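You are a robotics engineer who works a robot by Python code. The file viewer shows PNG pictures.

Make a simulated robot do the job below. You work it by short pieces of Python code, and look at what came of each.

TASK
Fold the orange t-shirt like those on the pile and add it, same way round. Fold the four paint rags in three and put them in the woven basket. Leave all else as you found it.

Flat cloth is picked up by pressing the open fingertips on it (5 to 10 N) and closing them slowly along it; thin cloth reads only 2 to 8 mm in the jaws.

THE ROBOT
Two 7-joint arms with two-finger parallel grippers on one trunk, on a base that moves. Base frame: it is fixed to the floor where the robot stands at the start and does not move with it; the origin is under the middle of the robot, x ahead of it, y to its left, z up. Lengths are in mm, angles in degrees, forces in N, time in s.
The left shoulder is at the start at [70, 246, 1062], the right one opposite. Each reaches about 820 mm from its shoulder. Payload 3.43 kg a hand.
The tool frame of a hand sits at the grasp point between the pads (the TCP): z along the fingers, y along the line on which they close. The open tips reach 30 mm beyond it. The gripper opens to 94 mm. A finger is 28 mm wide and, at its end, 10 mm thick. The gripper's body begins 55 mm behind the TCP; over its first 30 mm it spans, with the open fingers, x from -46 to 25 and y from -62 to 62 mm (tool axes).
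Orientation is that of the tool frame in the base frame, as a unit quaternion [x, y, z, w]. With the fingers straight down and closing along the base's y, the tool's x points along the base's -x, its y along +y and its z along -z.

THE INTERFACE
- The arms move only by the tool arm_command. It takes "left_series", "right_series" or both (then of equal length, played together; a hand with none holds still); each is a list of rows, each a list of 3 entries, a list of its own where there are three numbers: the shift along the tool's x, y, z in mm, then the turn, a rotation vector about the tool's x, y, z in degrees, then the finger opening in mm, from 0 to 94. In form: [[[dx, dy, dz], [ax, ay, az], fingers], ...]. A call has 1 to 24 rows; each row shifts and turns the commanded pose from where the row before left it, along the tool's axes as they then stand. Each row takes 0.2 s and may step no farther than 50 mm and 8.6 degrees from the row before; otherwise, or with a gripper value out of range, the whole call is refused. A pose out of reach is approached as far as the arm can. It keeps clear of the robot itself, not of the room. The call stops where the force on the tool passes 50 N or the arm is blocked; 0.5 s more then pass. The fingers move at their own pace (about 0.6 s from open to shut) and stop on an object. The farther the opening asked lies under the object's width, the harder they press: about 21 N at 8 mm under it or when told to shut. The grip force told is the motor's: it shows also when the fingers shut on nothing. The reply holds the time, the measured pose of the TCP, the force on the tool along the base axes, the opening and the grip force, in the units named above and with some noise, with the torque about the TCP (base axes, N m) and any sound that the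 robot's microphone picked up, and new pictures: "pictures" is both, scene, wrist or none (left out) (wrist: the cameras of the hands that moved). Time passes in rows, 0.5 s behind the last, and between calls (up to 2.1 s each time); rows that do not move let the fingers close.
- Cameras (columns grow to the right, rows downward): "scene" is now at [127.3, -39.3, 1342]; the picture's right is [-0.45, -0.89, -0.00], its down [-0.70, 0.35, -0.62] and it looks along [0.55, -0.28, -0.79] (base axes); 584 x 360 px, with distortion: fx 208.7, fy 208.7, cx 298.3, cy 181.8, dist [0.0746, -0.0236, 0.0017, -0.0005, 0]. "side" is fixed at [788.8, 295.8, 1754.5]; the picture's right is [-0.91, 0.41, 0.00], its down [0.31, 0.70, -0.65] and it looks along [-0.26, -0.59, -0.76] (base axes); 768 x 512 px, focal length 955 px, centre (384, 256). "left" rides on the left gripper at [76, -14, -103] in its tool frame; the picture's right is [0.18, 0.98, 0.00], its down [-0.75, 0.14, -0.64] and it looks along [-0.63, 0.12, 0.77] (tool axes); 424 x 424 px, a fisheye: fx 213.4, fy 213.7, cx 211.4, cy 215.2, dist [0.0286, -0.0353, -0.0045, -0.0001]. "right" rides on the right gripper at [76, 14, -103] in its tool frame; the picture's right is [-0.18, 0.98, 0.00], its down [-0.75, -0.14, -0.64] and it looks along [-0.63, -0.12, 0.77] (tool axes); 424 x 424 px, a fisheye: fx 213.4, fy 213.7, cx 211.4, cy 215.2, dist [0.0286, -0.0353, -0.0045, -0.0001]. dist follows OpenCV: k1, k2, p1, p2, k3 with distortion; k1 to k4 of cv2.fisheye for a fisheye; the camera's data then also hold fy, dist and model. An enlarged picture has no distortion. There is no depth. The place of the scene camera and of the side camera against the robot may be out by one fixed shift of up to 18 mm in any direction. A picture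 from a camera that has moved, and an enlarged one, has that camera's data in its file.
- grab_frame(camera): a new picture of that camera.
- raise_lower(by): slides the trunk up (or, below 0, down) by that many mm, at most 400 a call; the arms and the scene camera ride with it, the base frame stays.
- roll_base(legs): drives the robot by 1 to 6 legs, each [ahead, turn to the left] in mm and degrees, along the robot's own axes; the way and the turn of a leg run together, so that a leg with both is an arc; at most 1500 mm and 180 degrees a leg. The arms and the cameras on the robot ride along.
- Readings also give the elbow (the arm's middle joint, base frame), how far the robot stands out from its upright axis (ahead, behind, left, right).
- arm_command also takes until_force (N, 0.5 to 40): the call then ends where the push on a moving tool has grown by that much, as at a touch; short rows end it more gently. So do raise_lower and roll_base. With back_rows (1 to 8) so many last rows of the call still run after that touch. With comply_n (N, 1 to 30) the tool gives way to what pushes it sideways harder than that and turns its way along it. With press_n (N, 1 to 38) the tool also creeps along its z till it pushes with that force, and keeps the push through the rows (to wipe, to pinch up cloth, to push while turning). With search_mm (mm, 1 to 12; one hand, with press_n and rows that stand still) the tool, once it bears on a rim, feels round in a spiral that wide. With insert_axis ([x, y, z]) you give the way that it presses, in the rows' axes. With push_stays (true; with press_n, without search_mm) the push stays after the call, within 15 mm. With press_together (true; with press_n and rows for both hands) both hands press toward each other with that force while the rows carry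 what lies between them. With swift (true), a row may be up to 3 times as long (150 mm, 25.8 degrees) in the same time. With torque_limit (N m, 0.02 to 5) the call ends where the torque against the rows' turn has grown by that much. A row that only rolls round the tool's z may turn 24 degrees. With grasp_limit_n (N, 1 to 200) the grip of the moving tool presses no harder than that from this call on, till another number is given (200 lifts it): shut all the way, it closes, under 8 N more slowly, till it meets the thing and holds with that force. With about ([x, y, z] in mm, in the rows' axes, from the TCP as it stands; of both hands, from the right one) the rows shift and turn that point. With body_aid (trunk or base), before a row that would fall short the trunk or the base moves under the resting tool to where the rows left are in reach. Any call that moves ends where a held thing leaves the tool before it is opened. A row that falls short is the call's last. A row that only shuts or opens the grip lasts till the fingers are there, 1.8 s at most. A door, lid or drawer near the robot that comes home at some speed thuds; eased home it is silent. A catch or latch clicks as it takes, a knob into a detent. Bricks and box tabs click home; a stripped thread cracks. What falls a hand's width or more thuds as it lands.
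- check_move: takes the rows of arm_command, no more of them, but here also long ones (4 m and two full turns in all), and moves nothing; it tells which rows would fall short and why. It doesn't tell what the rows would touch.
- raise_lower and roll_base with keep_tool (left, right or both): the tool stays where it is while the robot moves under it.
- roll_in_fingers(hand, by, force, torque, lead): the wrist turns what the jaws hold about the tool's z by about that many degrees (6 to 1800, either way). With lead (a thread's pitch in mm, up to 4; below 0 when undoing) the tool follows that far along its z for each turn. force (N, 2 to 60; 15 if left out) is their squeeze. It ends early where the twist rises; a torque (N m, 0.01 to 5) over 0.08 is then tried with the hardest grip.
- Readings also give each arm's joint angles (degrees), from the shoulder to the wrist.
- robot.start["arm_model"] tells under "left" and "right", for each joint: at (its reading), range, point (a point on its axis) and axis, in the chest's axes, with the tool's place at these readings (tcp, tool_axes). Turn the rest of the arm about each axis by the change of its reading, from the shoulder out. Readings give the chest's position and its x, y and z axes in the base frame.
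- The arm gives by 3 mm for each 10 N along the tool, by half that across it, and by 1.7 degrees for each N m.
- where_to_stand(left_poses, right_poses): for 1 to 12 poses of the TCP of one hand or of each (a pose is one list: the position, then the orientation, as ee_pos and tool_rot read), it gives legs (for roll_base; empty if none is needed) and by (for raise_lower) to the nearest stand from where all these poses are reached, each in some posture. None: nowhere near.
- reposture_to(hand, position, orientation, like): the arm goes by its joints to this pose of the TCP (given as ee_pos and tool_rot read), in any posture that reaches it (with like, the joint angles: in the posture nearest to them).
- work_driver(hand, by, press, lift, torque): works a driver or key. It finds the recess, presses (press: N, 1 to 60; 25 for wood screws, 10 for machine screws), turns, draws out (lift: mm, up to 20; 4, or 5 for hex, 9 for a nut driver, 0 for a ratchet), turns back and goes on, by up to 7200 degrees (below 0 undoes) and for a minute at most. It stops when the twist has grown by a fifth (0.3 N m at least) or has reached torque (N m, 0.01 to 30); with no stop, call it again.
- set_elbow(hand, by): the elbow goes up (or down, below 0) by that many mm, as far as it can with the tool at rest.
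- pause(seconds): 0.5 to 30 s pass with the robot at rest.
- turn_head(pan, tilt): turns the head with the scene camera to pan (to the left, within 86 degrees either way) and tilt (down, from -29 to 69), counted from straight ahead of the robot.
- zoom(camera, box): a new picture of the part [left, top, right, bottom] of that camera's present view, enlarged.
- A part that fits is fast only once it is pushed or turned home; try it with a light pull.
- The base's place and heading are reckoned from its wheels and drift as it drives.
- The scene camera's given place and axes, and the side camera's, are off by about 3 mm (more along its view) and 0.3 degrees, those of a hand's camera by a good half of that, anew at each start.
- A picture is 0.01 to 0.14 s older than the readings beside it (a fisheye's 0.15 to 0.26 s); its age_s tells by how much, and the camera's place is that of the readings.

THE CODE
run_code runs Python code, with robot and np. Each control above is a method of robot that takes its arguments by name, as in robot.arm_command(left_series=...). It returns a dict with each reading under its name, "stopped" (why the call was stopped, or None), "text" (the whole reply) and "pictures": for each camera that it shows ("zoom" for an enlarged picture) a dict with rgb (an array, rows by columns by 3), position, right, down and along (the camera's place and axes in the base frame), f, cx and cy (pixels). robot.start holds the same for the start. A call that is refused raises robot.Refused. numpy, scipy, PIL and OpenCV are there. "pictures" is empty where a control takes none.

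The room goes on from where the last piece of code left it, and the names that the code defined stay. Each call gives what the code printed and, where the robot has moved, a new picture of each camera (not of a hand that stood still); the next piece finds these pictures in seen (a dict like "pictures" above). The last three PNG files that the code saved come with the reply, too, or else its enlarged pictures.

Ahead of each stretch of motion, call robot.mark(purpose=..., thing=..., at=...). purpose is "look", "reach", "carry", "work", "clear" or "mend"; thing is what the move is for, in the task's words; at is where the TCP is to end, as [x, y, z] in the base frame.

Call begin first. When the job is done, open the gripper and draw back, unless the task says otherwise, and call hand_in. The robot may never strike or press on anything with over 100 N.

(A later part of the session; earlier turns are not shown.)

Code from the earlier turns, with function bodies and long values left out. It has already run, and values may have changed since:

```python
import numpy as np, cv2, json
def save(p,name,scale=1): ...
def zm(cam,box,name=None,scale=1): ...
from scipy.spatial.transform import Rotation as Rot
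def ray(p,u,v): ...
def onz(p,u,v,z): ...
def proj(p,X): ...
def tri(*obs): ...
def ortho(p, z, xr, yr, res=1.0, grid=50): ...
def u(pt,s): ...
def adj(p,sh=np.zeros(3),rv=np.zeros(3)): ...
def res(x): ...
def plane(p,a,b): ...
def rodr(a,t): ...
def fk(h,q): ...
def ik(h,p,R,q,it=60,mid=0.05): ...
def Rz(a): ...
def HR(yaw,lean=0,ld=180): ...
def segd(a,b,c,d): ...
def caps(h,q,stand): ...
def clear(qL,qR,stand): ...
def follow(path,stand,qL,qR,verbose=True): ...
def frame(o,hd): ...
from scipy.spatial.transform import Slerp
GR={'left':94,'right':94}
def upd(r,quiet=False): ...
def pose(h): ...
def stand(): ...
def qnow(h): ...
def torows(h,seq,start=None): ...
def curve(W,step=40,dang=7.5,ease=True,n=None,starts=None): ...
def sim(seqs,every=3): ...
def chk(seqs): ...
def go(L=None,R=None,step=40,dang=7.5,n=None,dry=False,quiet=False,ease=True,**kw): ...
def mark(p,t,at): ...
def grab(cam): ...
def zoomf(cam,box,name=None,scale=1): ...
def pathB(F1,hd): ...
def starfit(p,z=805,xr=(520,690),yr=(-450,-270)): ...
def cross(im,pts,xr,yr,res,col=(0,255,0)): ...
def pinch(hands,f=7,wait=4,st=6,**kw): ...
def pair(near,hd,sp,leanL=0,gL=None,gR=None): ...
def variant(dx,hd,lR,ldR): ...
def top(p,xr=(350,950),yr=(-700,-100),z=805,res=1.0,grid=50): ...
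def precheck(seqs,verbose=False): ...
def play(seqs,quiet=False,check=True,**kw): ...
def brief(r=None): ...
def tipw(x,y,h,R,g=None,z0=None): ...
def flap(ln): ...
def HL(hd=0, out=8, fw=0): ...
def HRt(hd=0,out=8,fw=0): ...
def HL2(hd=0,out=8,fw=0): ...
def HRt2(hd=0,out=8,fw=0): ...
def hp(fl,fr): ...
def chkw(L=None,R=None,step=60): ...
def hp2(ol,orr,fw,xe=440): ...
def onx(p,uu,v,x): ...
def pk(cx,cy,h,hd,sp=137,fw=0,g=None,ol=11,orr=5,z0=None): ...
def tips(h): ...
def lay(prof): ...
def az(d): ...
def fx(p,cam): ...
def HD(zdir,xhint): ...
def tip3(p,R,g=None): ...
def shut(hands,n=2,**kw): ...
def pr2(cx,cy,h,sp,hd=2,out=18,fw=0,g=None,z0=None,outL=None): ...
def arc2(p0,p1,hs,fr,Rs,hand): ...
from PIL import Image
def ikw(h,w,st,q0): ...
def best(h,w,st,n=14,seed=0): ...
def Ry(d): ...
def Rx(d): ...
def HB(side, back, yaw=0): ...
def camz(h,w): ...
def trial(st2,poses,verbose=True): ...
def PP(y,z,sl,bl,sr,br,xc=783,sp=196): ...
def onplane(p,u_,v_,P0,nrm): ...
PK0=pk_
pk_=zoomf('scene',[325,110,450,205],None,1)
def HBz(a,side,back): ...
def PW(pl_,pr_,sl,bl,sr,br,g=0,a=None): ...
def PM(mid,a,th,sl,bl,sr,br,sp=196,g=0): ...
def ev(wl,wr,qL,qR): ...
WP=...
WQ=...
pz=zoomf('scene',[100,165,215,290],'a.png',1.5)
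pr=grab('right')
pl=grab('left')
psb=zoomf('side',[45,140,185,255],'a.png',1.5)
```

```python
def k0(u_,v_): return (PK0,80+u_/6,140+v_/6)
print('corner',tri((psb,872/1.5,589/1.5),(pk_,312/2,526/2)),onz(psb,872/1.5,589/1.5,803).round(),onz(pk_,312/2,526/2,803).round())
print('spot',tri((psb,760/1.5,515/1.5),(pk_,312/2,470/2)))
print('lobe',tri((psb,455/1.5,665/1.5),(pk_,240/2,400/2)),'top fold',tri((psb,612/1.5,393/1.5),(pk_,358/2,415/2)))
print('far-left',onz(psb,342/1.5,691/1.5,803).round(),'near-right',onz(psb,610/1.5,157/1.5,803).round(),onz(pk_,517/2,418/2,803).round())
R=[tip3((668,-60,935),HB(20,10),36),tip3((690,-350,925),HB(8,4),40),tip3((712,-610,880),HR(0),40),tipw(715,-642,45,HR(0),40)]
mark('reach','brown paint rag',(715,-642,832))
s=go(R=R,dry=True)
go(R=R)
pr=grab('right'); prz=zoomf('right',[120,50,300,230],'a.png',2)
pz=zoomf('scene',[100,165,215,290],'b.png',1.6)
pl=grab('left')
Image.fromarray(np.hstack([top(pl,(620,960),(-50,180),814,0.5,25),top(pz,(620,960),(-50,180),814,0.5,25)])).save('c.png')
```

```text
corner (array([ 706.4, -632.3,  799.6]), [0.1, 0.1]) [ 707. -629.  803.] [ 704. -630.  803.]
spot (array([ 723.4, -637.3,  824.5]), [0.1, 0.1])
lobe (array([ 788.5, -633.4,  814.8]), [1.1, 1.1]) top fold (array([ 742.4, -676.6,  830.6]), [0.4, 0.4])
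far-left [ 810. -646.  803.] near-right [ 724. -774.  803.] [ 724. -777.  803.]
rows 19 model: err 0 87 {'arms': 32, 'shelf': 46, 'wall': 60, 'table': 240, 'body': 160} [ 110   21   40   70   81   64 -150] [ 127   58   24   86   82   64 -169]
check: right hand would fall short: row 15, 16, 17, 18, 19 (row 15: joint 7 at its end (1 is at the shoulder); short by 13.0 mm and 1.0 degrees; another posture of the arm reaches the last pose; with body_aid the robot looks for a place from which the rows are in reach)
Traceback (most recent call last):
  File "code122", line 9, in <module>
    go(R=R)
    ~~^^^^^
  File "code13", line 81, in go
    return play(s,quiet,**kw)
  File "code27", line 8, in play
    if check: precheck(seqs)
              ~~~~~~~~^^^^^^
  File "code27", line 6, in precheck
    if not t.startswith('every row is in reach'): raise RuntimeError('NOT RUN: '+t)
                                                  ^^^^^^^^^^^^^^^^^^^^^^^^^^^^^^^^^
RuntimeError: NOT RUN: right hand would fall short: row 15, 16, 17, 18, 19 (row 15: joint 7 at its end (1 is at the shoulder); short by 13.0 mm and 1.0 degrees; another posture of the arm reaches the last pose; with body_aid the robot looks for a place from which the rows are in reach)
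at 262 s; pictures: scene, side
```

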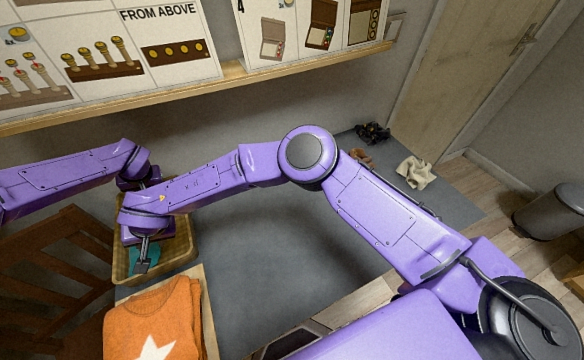

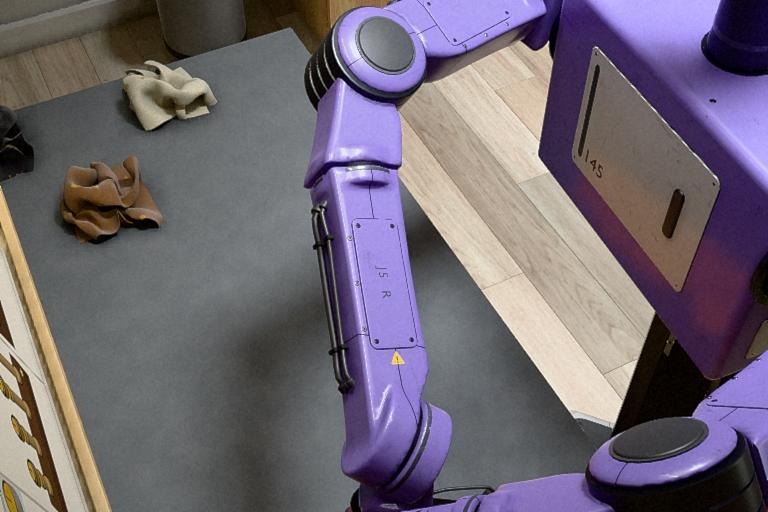

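```python
print(np.degrees(qnow('right')).round(),np.degrees(qnow('left')).round())
def chk1(h,wps):
    t=robot.check_move(**{h+'_series':torows(h,[(w[0],w[1],0) for w in wps])})['text']; print(t[:330])
R0_=[tip3((668,-60,935),HB(20,10,5),36),tip3((690,-350,925),HB(8,4,16),40),tip3((712,-610,880),HR(24),40),tipw(718,-642,45,HR(25),40)]
R1_=[tipw(718,-642,0,HR(25)),tip3((690,-600,950),HR(40,8,-90)),tip3((618,-400,1175),HR(90,35,-90))]
R2_=[pr2(745,-270,262,222)[1],pr2(640,-270,155,222)[1],pr2(510,-270,14,222)[1],pr2(625,-270,13,222,fw=32)[1],pr2(560,-270,0,196,out=2)[1],pr2(600,-270,200,196,out=2)[1]]
chk1('right',R0_+R1_+R2_+[w[1] for w in WP[:3]])
def model(h,wps,q,n=6):
    st=stand(); p0,r0=pose(h); out=[]
    for w in wps:
        for f_ in np.linspace(0,1,n+1)[1:]:
            rr=Slerp([0,1],Rot.from_matrix([r0,w[1]]))(f_).as_matrix(); q,e=ik(h,Rz(st[2]).T@(p0+(w[0]-p0)*f_-np.array([st[0],st[1],st[3]])),Rz(st[2]).T@rr,q,it=40)
        p0,r0=w[0],w[1]; print('  ',w[0].round(),round(e),np.degrees(q).round().astype(int))
    return q
_=model('right',R0_+R1_+R2_+[w[1] for w in WP[:3]],qnow('right'))
```

```text
[ 101.  -15.   64.   69.   89.   48. -111.] [ 110.   21.   40.   70.   81.   64. -150.]
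right hand would fall short: row 3, 4, 5, 6, 7, 8, 9, 10, 11, 12, 13, 14, 15 (row 3: joint 7 at its end (1 is at the shoulder); short by 204.0 mm and 9.0 degrees; another posture of the arm reaches the last pose; with body_aid the robot looks for a place from which the rows are in reach)
   [663. -70. 963.] 0 [ 103    5   71   89   81   60 -119]
   [ 688. -354.  955.] 0 [ 113   42   57  104   85   72 -164]
   [ 712. -610.  910.] 146 [ 147   46    5  100   81   45 -164]
   [ 718. -642.  877.] 152 [ 141   44    3   95   81   38 -164]
   [ 718. -642.  832.] 144 [ 132   44    6   91   81   35 -164]
   [ 690. -604.  980.] 112 [ 154   36   -5  119   81   26 -164]
   [ 618. -417. 1200.] 193 [ 168   27   15  133   81    5 -164]
code11:28: RuntimeWarning: divide by zero encountered in scalar divide
  dq*=min(1,0.3/np.abs(dq).max()); q=np.clip(q+dq,lo,hi)
   [ 749. -390. 1093.] 167 [ 168   27   10  131   81    5 -164]
   [ 644. -390.  986.] 0 [150  11   6 112  21 -47 -89]
   [ 514. -390.  845.] 0 [134  20   5 132  -3  -7 -98]
   [ 644. -390.  839.] 0 [109  13  17  76  17 -80 -63]
   [ 563. -369.  832.] 0 [132  -3  11 122 -18 -12 -60]
   [ 603. -369. 1032.] 0 [157  19  22 120 -16 -57 -42]
   [ 636. -306. 1038.] 0 [143  27  35 109 -13 -61  -5]
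   [ 648. -194.  990.] 0 [132  21  39 115 -25 -15  19]
   [666. -53. 963.] 0 [128 -11  41 106   1  30  17]
at 262 s; pictures: scene, side
```

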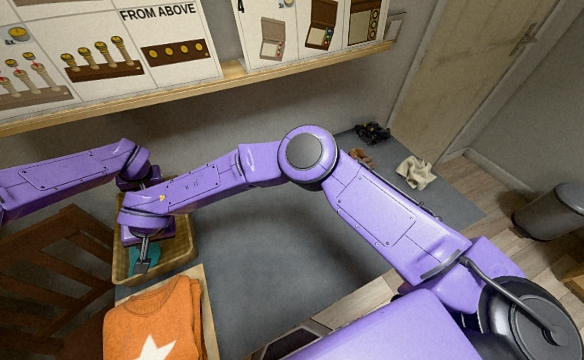

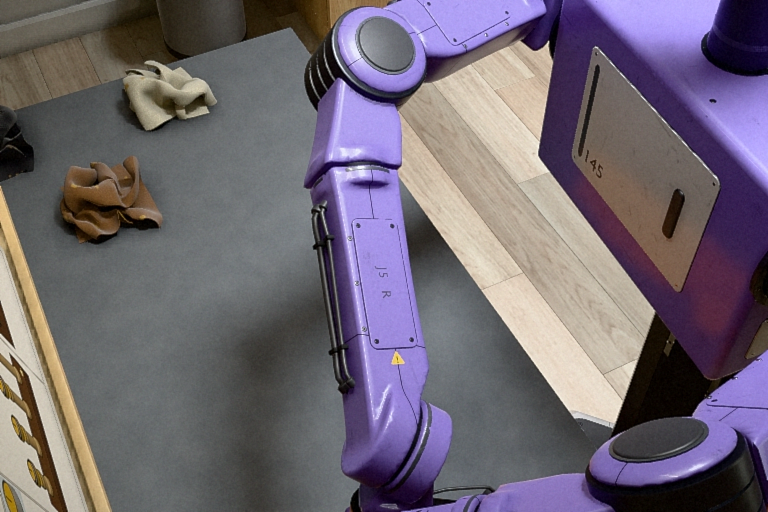

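```python
R0_=[tip3((676,-25,945),HBz(0,46,32),34),tip3((660,-170,965),HBz(22,36,30),38),tip3((680,-400,940),HBz(22,18,14),40),tip3((712,-610,880),HBz(16,2,2),40),tipw(717,-642,45,HR(15),40)]
chk1('right',R0_+R1_+R2_+[w[1] for w in WP[:3]])
_=model('right',R0_+R1_+R2_+[w[1] for w in WP[:3]],qnow('right'))
s=go(R=R0_,dry=True)
```

```text
every row is in reach
   [660. -43. 963.] 0 [ 98  10  67 105  21  45 -48]
   [ 652. -190.  986.] 0 [136  15  32 117  73  -8 -72]
   [ 677. -411.  968.] 0 [145   7  -1 109  42 -42 -41]
   [ 711. -611.  910.] 0 [128  11 -17  85  28 -50 -34]
   [ 717. -642.  877.] 0 [120  14 -17  77  24 -50 -32]
   [ 718. -642.  832.] 0 [114  17 -12  73  18 -47 -40]
   [ 690. -604.  980.] 0 [141  20 -12  90  17 -60 -48]
   [ 618. -417. 1200.] 0 [ 168  -15  -23  106   84 -108  -91]
   [ 749. -390. 1093.] 0 [144  -4  -3  80  48 -80 -82]
   [ 644. -390.  986.] 0 [150  10   5 112  23 -47 -90]
   [ 514. -390.  845.] 0 [ 134   20    5  132   -1   -7 -100]
   [ 644. -390.  839.] 0 [109  13  16  76  18 -80 -64]
   [ 563. -369.  832.] 0 [132  -4  11 122 -17 -12 -61]
   [ 603. -369. 1032.] 0 [157  19  22 120 -16 -57 -43]
   [ 636. -306. 1038.] 0 [143  27  35 109 -13 -60  -6]
   [ 648. -194.  990.] 0 [133  21  38 115 -24 -14  18]
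   [666. -53. 963.] 0 [128 -10  42 106   1  30  16]
rows 22 model: err 0 0 {'arms': 33, 'shelf': 46, 'wall': 60, 'table': 212, 'body': 153} [ 110   21   40   70   81   64 -150] [120  13 -18  77  27 -51 -33]
check: every row is in reach
at 262 s; pictures: scene, side
```

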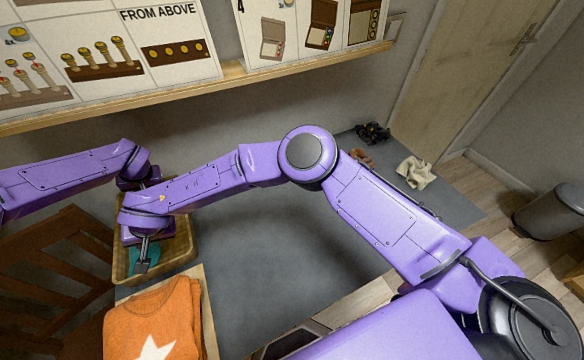

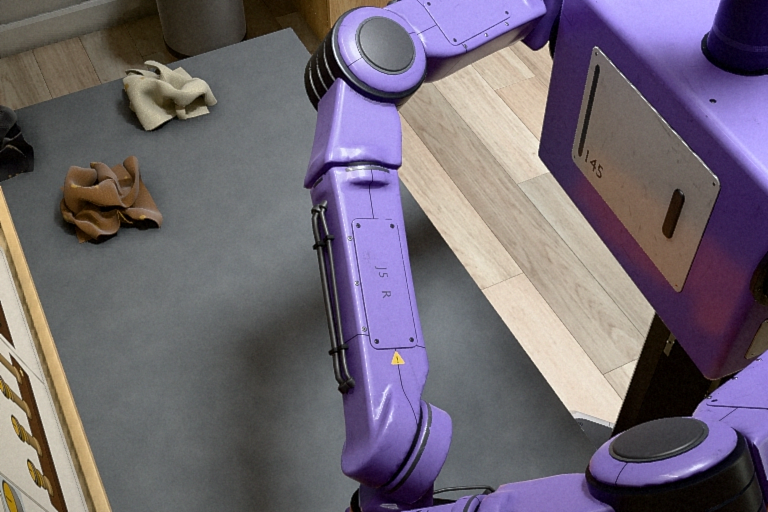

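```python
mark('reach','brown paint rag',(717,-642,832))
go(R=R0_)
print(np.degrees(qnow('right')).round())
pr=grab('right'); prz=zoomf('right',[120,50,300,230],'a.png',2)
pz=zoomf('scene',[100,165,215,290],'b.png',1.6)
pl=grab('left')
Image.fromarray(np.hstack([top(pl,(620,960),(-50,180),814,0.5,25),top(pz,(620,960),(-50,180),814,0.5,25)])).save('c.png')
```

```text
t=267.0 stopped=None
  l p=[858.9, 37.8, 922.6] F=[-0.6, 0.1, -1.3] grip=29.4 gf=0
  r p=[716.5, -642.6, 877.2] F=[-0.1, -0.4, 0.0] grip=40.3 gf=0
[120.  13. -18.  77.  28. -51. -34.]
at 267 s; pictures: scene, right, side, a.png, b.png, c.png
```

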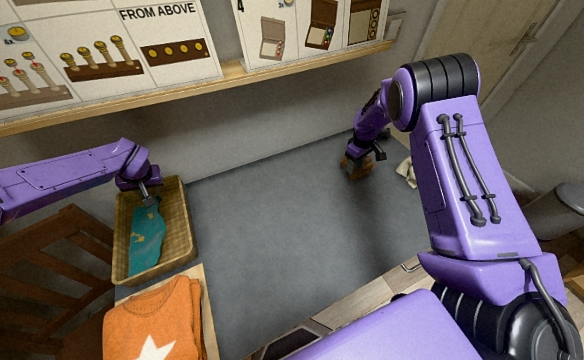

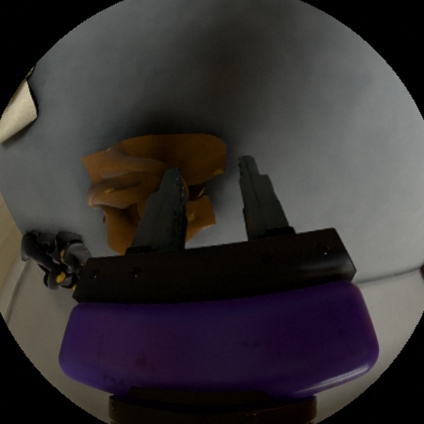

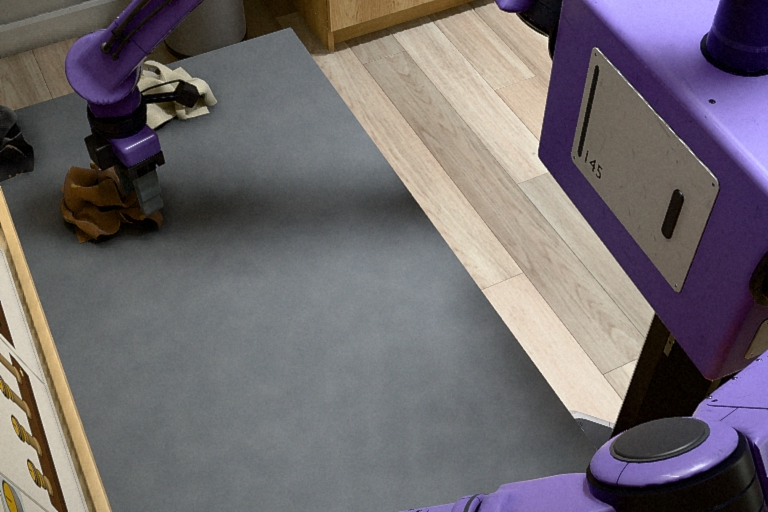

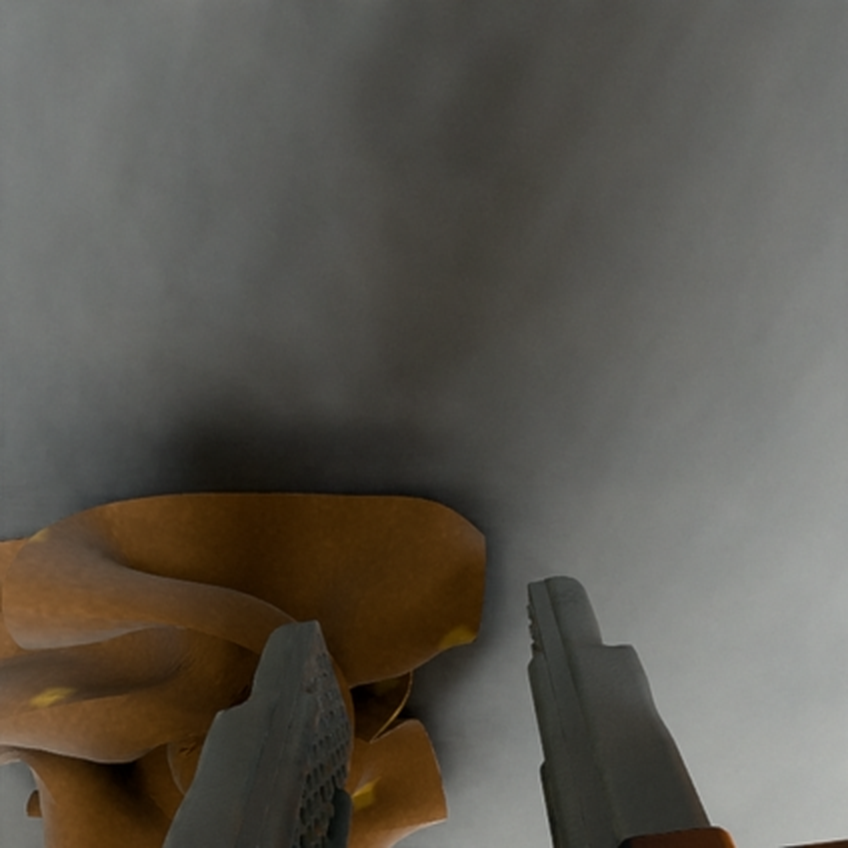

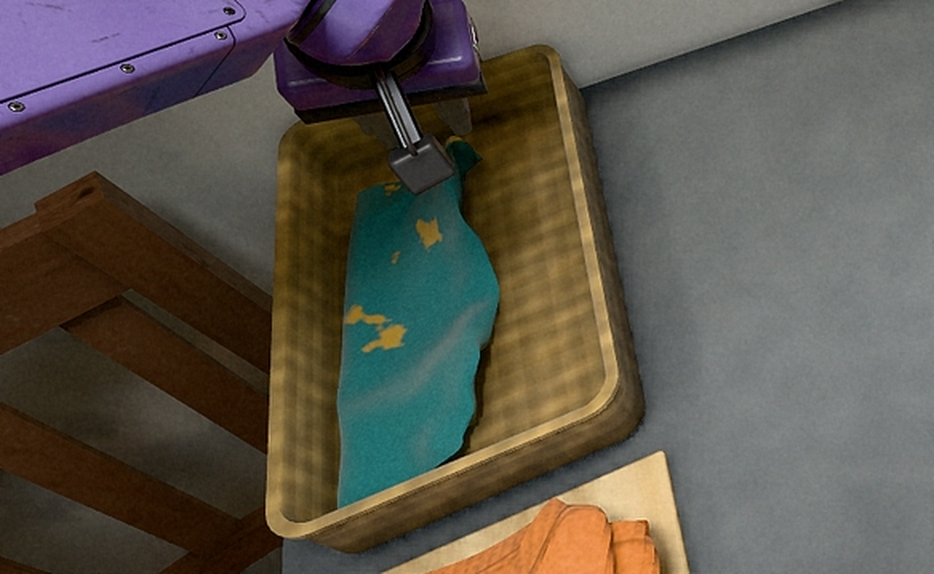

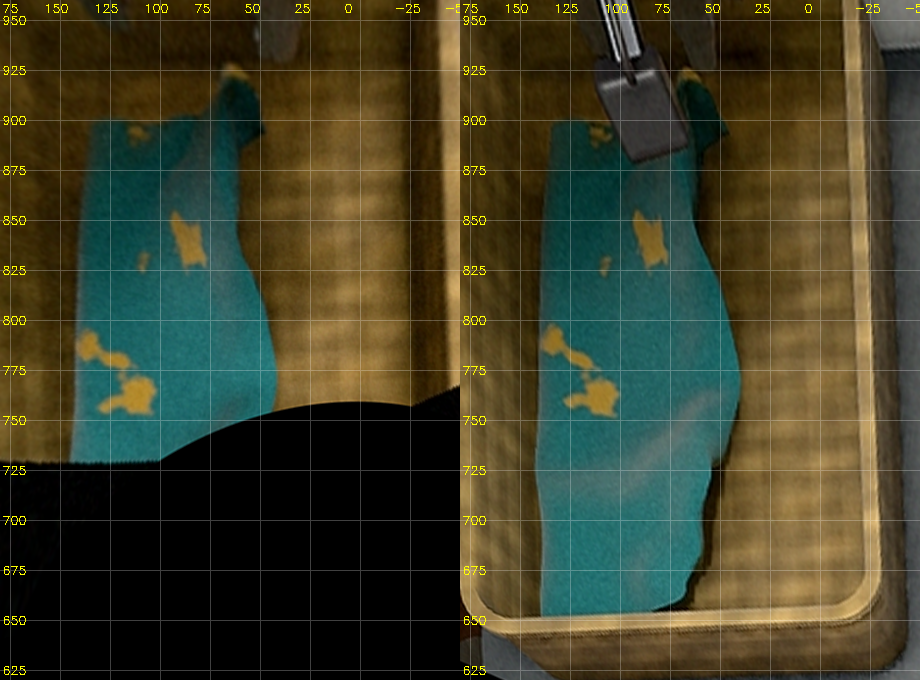

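```python
pz1=zoomf('scene',[120,190,175,240],'a.png',1.7)
pz2=zoomf('scene',[120,225,175,285],'b.png',1.7)
plz=zoomf('left',[150,0,350,200],'c.png',2)
```

```text
at 267 s; pictures: a.png, b.png, c.png
```

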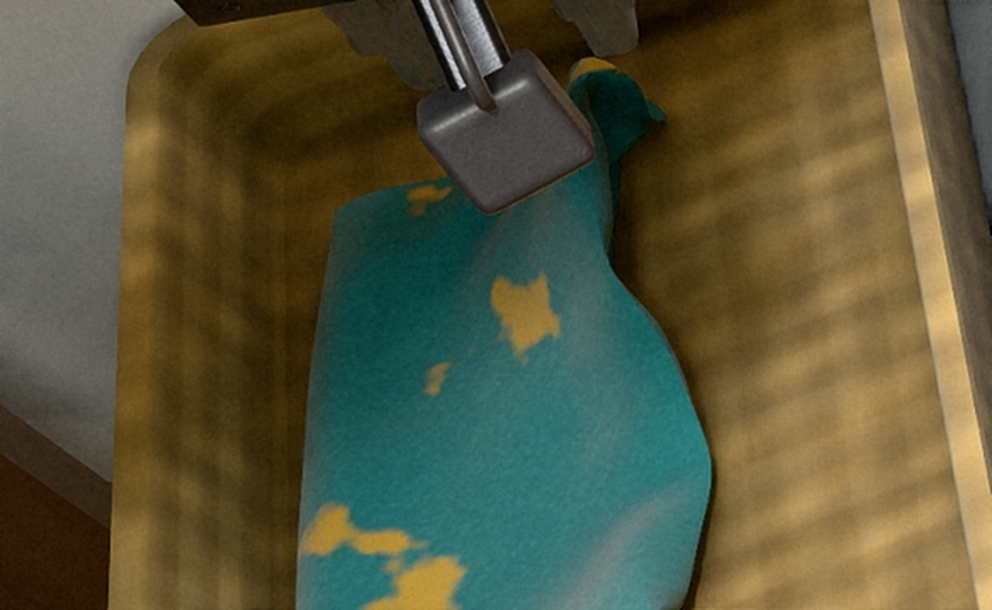

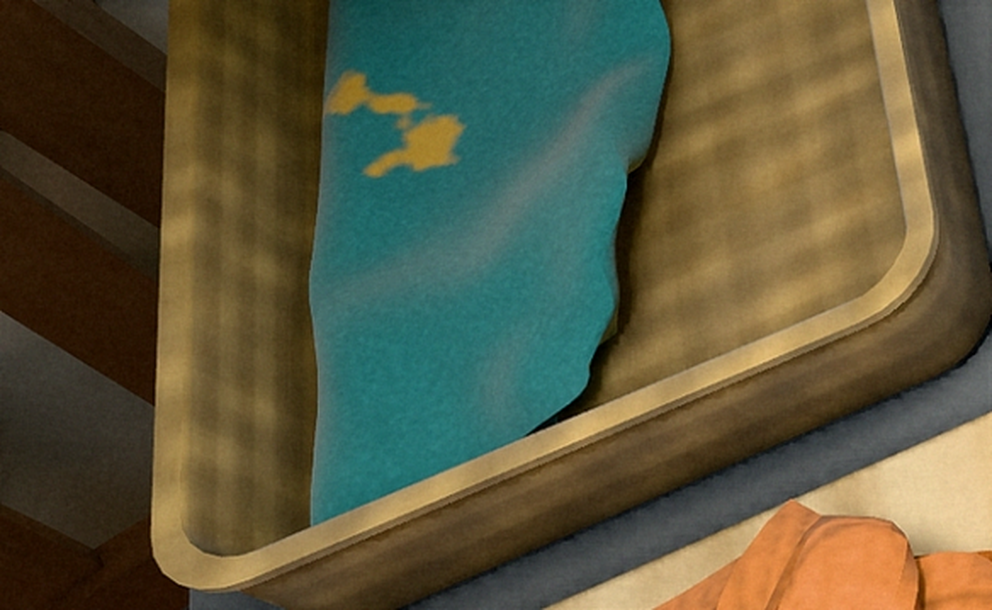

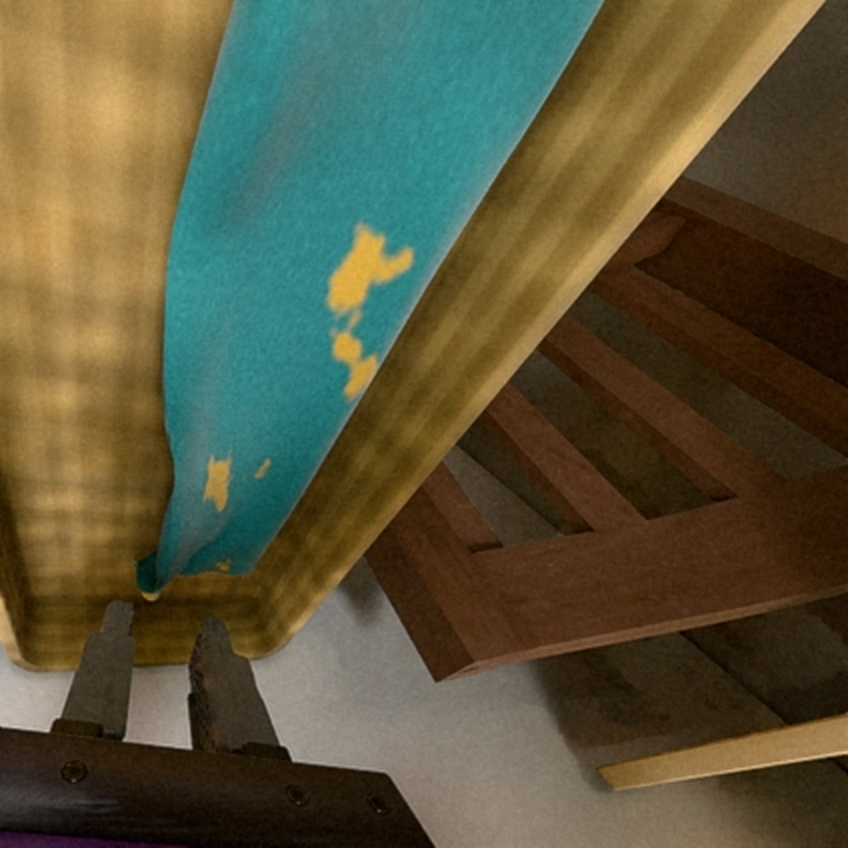

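```python
print('crest tip',tri((pz1,595/1.7,63/1.7),(plz,150/2,598/2)),'flap corner',tri((pz1,665/1.7,119/1.7),(plz,138/2,560/2)))
print('kink',tri((pz1,608/1.7,258/1.7),(plz,173/2,478/2)),'spot',tri((pz1,524/1.7,312/1.7),(plz,217/2,483/2)),'spot2',tri((pz2,435/1.7,143/1.7),(plz,352/2,277/2)))
Rb=[tip3((700,-560,900),HBz(16,6,6),38),tip3((680,-380,940),HBz(20,18,14),36),tip3((664,-170,950),HBz(18,36,26),34),tip3((680,-10,920),HBz(2,38,22),32),tip3((690,52,862),HBz(2,26,15),32)]
pl0,Rl0=pose('left')
Lb=[(pl0,Rl0,30)]*3+[tip3((868,50,880),HBz(2,12,17),34),tip3((868,60,858),HBz(2,10,14),36)]
s=go(L=Lb,R=Rb,dry=True)
mark('mend','teal paint rag',Rb[-1][0])
go(L=Lb,R=Rb)
print(np.degrees(qnow('right')).round())
pr=grab('right'); pl=grab('left')
prz=zoomf('right',[120,50,300,230],'a.png',2); plz=zoomf('left',[120,50,300,230],'b.png',2)
```

```text
crest tip (array([912.1,  59.2, 826.8]), [1.5, 1.5]) flap corner (array([914. ,  56.6, 789.1]), [0.7, 0.7])
kink (array([827.8,  52.3, 838.6]), [0.7, 0.7]) spot (array([839.6,  85.6, 813.9]), [0.7, 0.7]) spot2 (array([763.4, 111.6, 810.2]), [1.4, 1.4])
rows 20 model: err 0 0 {'arms': 28, 'shelf': 45, 'wall': 52, 'table': 198, 'body': 127} [ 102   23   44   62   86   66 -159] [  95  -18   61   62   88   43 -111]
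check: every row is in reach
t=272.2 stopped=None
  l p=[860.5, 54.6, 887.0] F=[-0.1, 0.2, -0.9] grip=35.6 gf=0
  r p=[681.4, 39.6, 887.3] F=[-0.8, 0.0, 0.1] grip=31.3 gf=0
[  95.  -18.   60.   62.   89.   43. -110.]
at 272 s; pictures: scene, right, left, side, a.png, b.png
```

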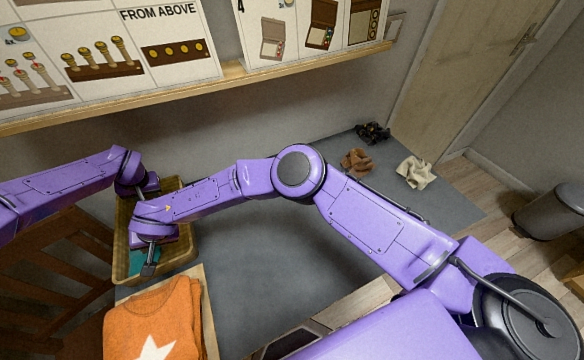

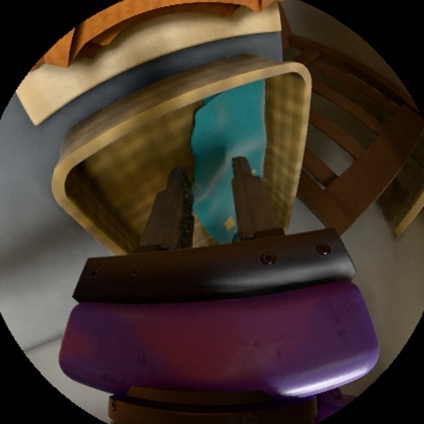

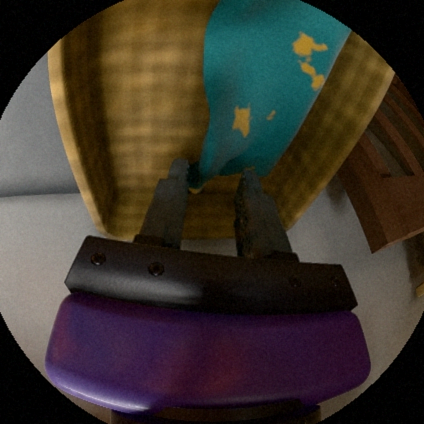

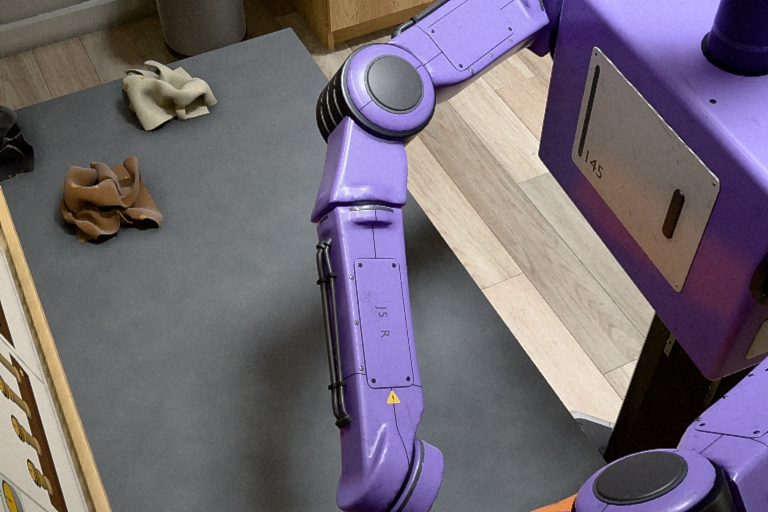

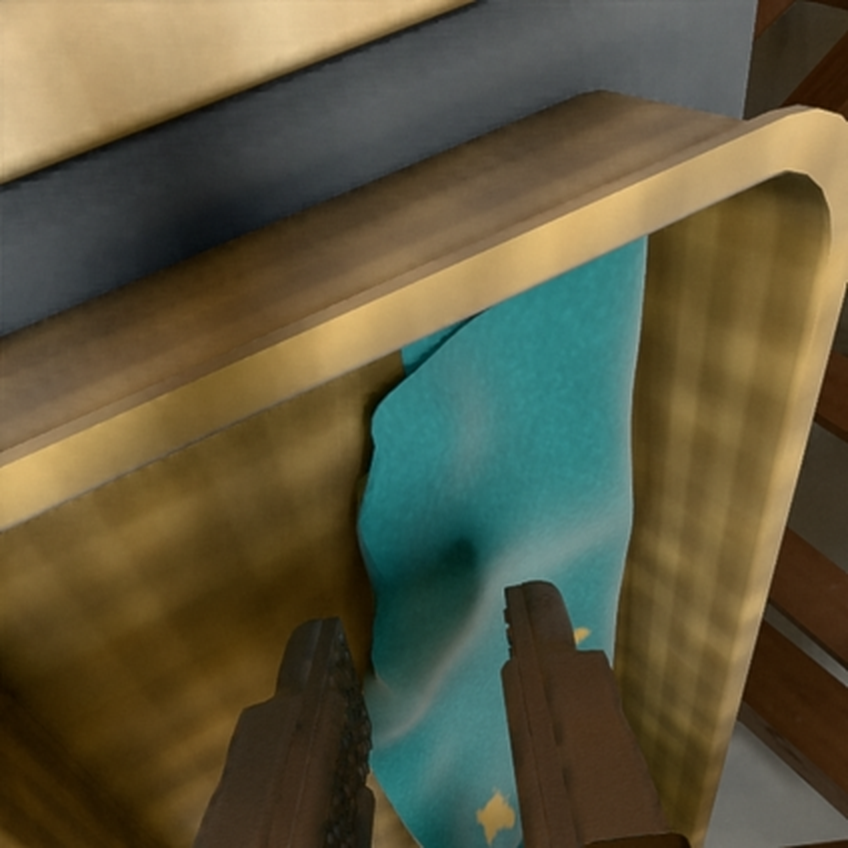

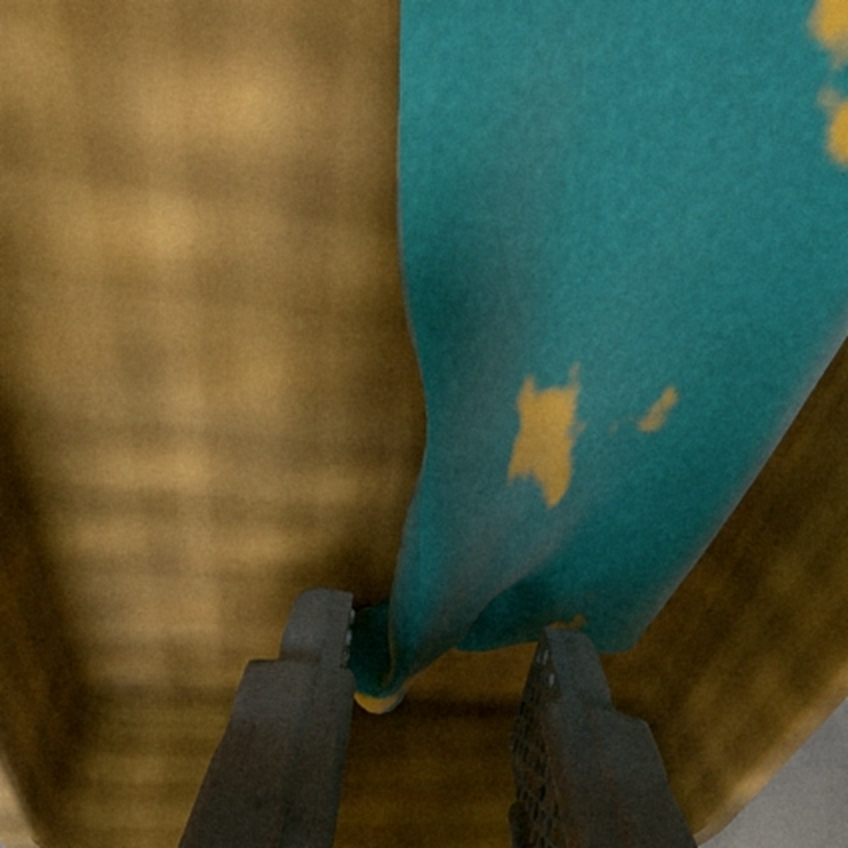

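```python
print(tri((pz2,588/1.7,388/1.7),(prz,373/2,412/2)),tri((pz2,615/1.7,305/1.7),(prz,357/2,520/2)),tri((pz2,628/1.7,172/1.7),(prz,372/2,678/2)))
print('tip',tri((pz1,595/1.7,63/1.7),(plz,380/2,705/2)),'spot',tri((pz1,524/1.7,312/1.7),(plz,545/2,440/2)),'fold2 far',tri((pz1,335/1.7,211/1.7),(plz,636/2,650/2)))
for q in ((427,430),(405,530),(392,600)): print([onz(plz,q[0]/2,q[1]/2,z).round() for z in (815,825,835)])
for q in ((608,258),(612,220),(608,160)): print([onz(pz1,q[0]/1.7,q[1]/1.7,z).round() for z in (815,825,835)])
print('bottom near',onz(prz,402/2,352/2,808).round())
for sd,bk in ((10,20),(14,18),(18,16),(22,14)): print(sd,bk,len(best('right',tip3((686,66,815),HBz(2,sd,bk)),stand(),3)))
```

```text
(array([661.6,  68.4, 811.7]), [0.3, 0.3]) (array([681.1,  57.4, 817.1]), [0.6, 0.6]) (array([714.9,  46.2, 831.1]), [0.1, 0.1])
tip (array([908.5,  57.8, 830.7]), [1.8, 1.8]) spot (array([840.9,  86.4, 812.1]), [0.6, 0.6]) fold2 far (array([886.5, 127.2, 826.7]), [1.0, 1.0])
[array([841.,  59., 815.]), array([836.,  57., 825.]), array([830.,  55., 835.])]
[array([866.,  59., 815.]), array([859.,  57., 825.]), array([852.,  54., 835.])]
[array([887.,  60., 815.]), array([879.,  57., 825.]), array([870.,  55., 835.])]
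[array([848.,  62., 815.]), array([839.,  58., 825.]), array([831.,  53., 835.])]
[array([861.,  61., 815.]), array([852.,  56., 825.]), array([844.,  52., 835.])]
[array([883.,  61., 815.]), array([874.,  57., 825.]), array([865.,  52., 835.])]
bottom near [654.  79. 808.]
10 20 0
14 18 0
18 16 0
22 14 3
at 272 s; pictures: none, as the robot has not moved
```

```python
RLb=HBz(2,8,8); RRb=HBz(2,22,14)
mark('mend','teal paint rag',(686,60,845))
go(L=[tip3((866,66,835),RLb,31),tip3((866,67,812),RLb,31)],R=[tip3((687,62,838),RRb,31),tip3((687,66,819),RRb,31)],step=14,quiet=True)
def close_outer(hs,keep,n=4,**kw):
    """close while the finger on the side 'keep' (a direction in the base frame) stays where it is"""
    rows={}
    for h in hs:
        p,R=pose(h); sg=np.sign(R[:,1]@np.array(keep,float)); g0=GR[h]; gs=list(np.linspace(g0,8,n)[1:])+[0,0]; rr=[]; gp=g0
        for g in gs:
            ge=max(g,3); rr.append([[0,float(sg*(gp-ge)/2*kw.get('frac',1)),0],[0,0,0],float(round(g,1))]); gp=ge
        rows[h+'_series']=rr; GR[h]=0
    return upd(robot.arm_command(**rows))
close_outer(['left','right'],(0,-1,0),frac=0.7)
print(tips('left').round(1),tips('right').round(1))
prz=zoomf('right',[120,50,300,230],'a.png',2); plz=zoomf('left',[120,50,300,230],'b.png',2)
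```

```text
t=276.1 stopped=None
  l p=[862.6, 52.8, 839.8] F=[-0.2, 0.4, -1.0] grip=6.2 gf=17
  r p=[680.8, 45.7, 842.0] F=[-1.4, 0.5, 0.1] grip=2.2 gf=21
[866.7  56.9 810.4] [687.8  56.9 815.1]
at 276 s; pictures: scene, right, left, side, a.png, b.png
```

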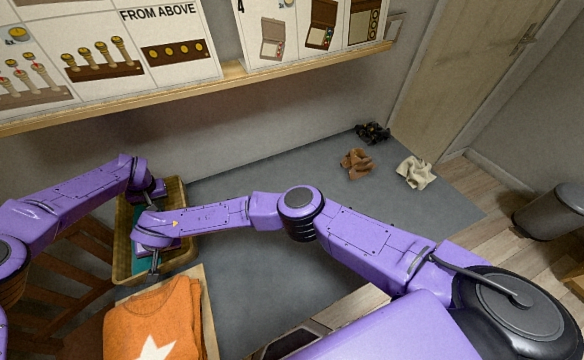

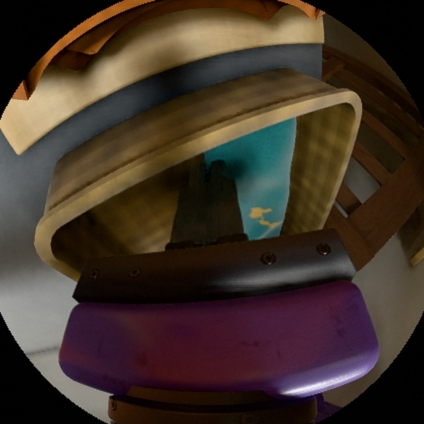

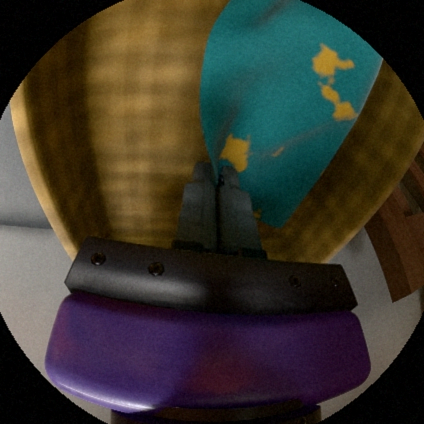

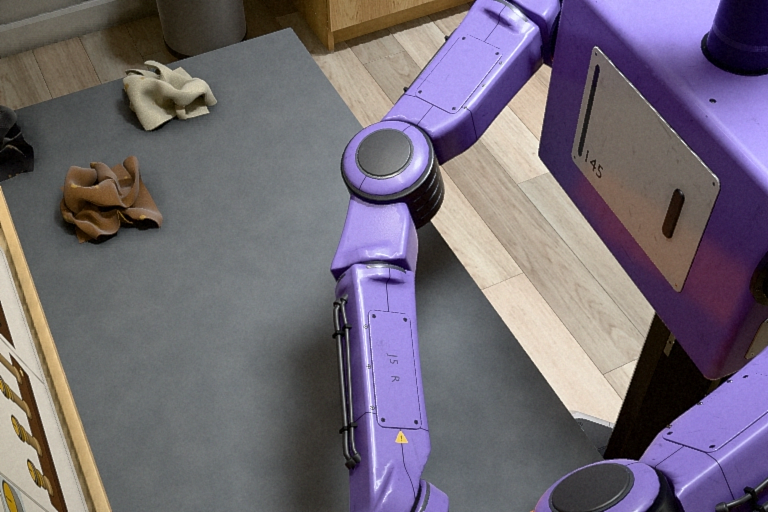

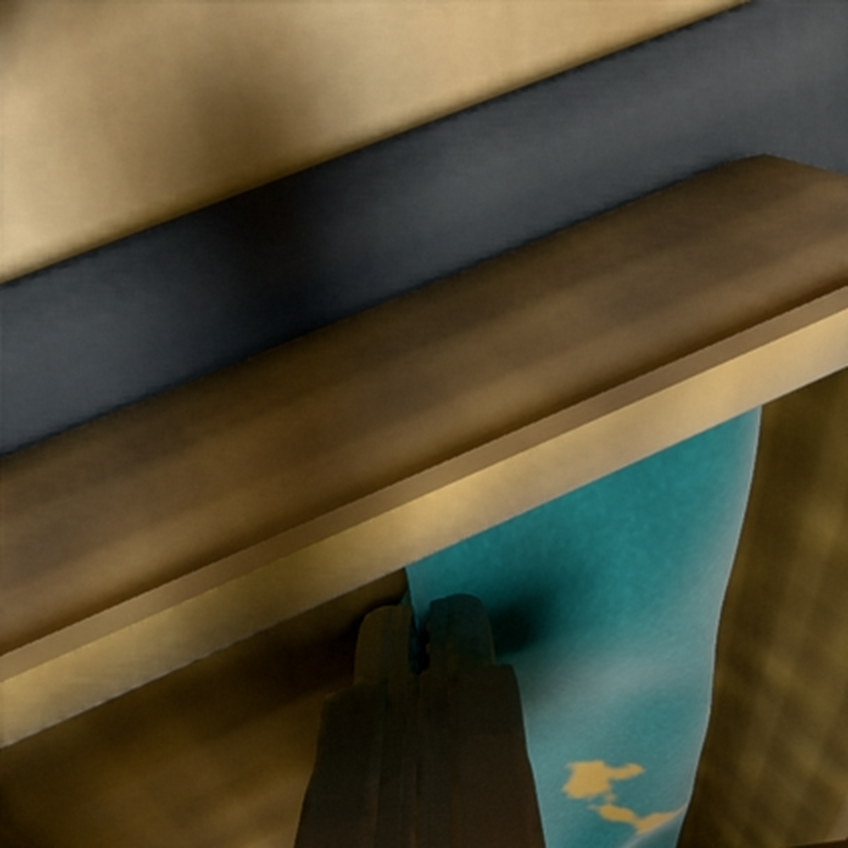

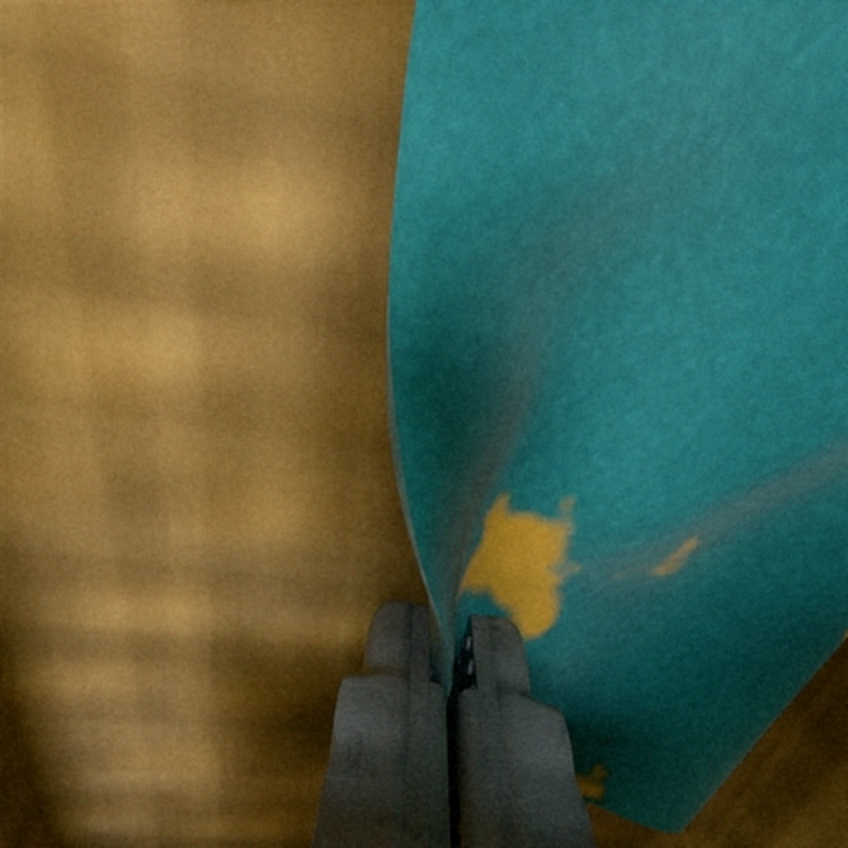

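```python
mark('mend','teal paint rag',(867,135,905))
go(L=[tip3((867,70,835),HBz(2,10,9),0)],R=[tip3((687,70,838),HBz(2,28,15),0)],n=3)
prz=zoomf('right',[120,50,300,230],'a.png',2); plz=zoomf('left',[120,20,320,220],'b.png',2)
```

```text
t=277.3 stopped=None
  l p=[862.3, 64.9, 864.1] F=[0.3, -0.1, -0.9] grip=6.2 gf=17
  r p=[680.3, 55.5, 863.5] F=[-0.9, -0.2, -0.1] grip=2.2 gf=21
at 277 s; pictures: scene, right, left, side, a.png, b.png
```

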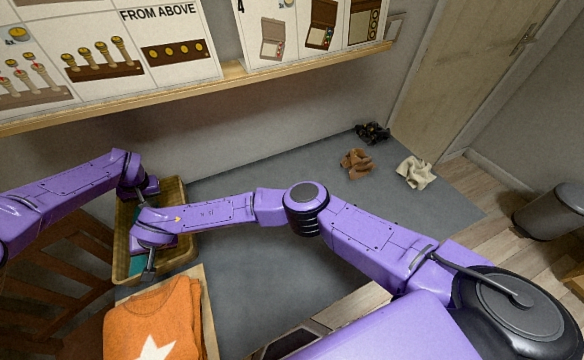

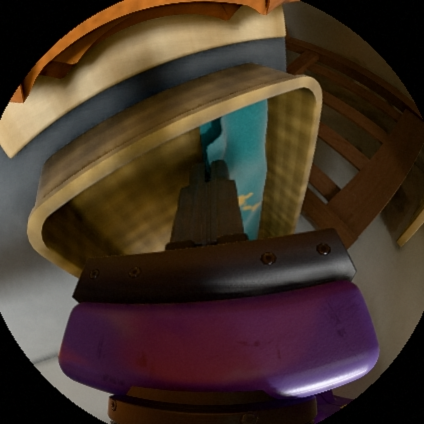

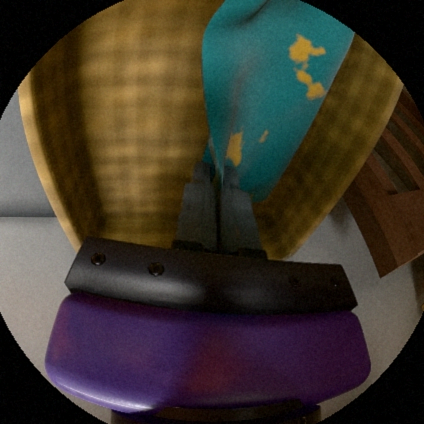

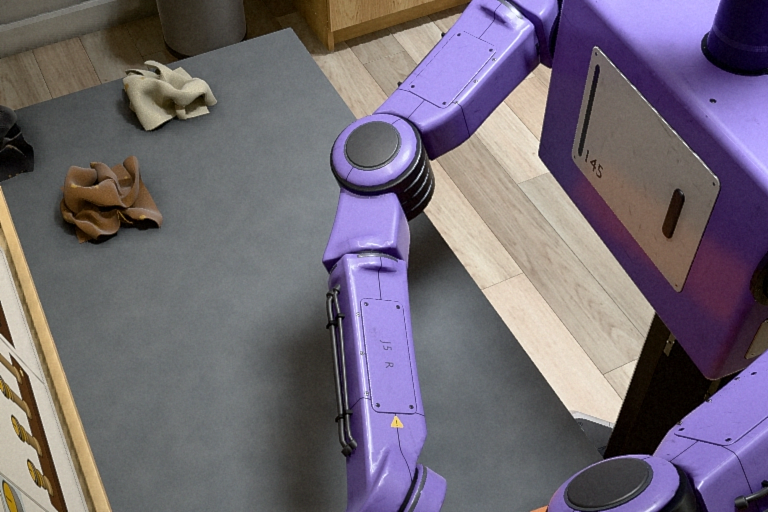

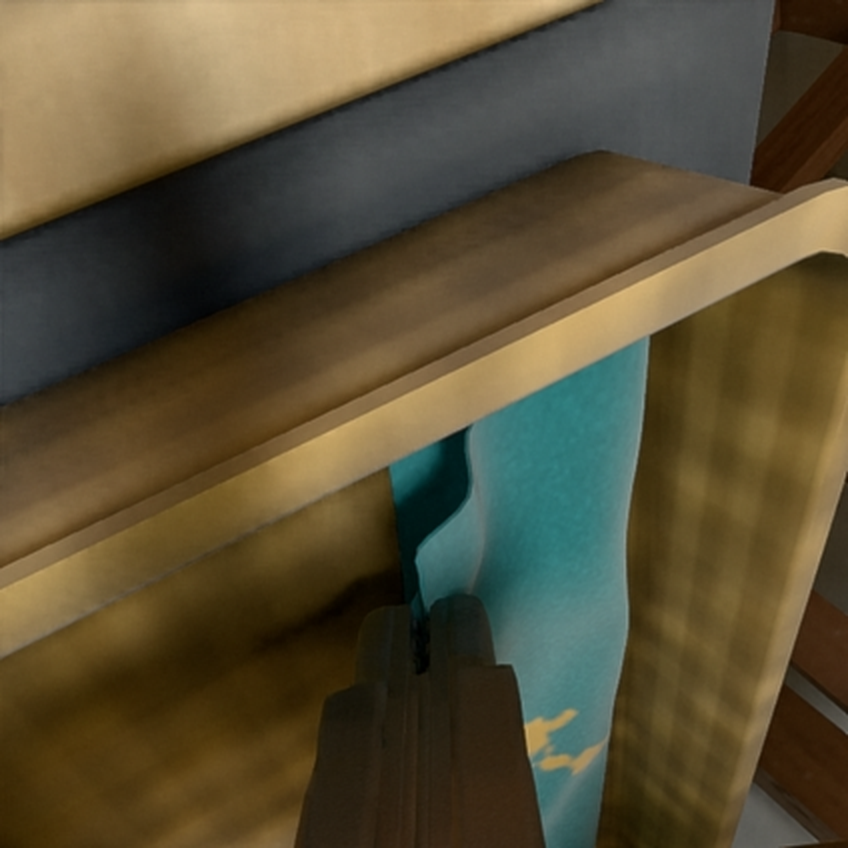

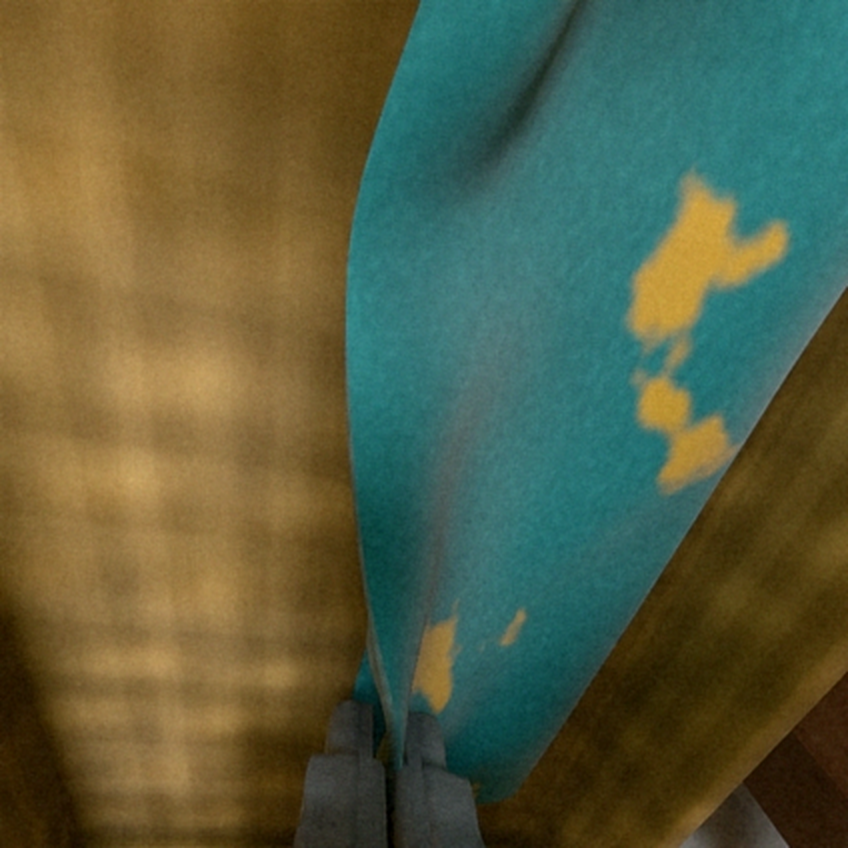

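```python
Lq=[tip3((869,98,864),HBz(2,10,12),0),tip3((871,128,882),HBz(2,6,15),0),tip3((872,146,886),HBz(2,2,16),0)]
Rq=[tip3((685,98,870),HBz(2,38,18),0),tip3((684,126,890),HBz(2,45,21),0),tip3((683,142,894),HBz(2,48,22),0)]
s=go(L=Lq,R=Rq,dry=True,step=16)
go(L=Lq,R=Rq,step=16)
pr=grab('right'); pl=grab('left')
prz=zoomf('right',[90,70,270,250],'a.png',2); plz=zoomf('left',[110,0,330,220],'b.png',2)
pz=zoomf('scene',[100,165,215,290],'c.png',1.6)
```

```text
rows 8 model: err 5 0 {'arms': 42, 'shelf': 39, 'wall': 44, 'table': 174, 'body': 127} [ 106   38   47   66   90   60 -169] [ 73 -18  84  59  47  37 -92]
check: every row is in reach
t=279.5 stopped=None
  l p=[864.7, 144.8, 915.5] F=[-0.8, 0.0, -1.0] grip=6.2 gf=17
  r p=[672.4, 121.1, 912.8] F=[-1.7, -0.9, 0.2] grip=2.2 gf=21
at 280 s; pictures: scene, right, left, side, a.png, b.png, c.png
```

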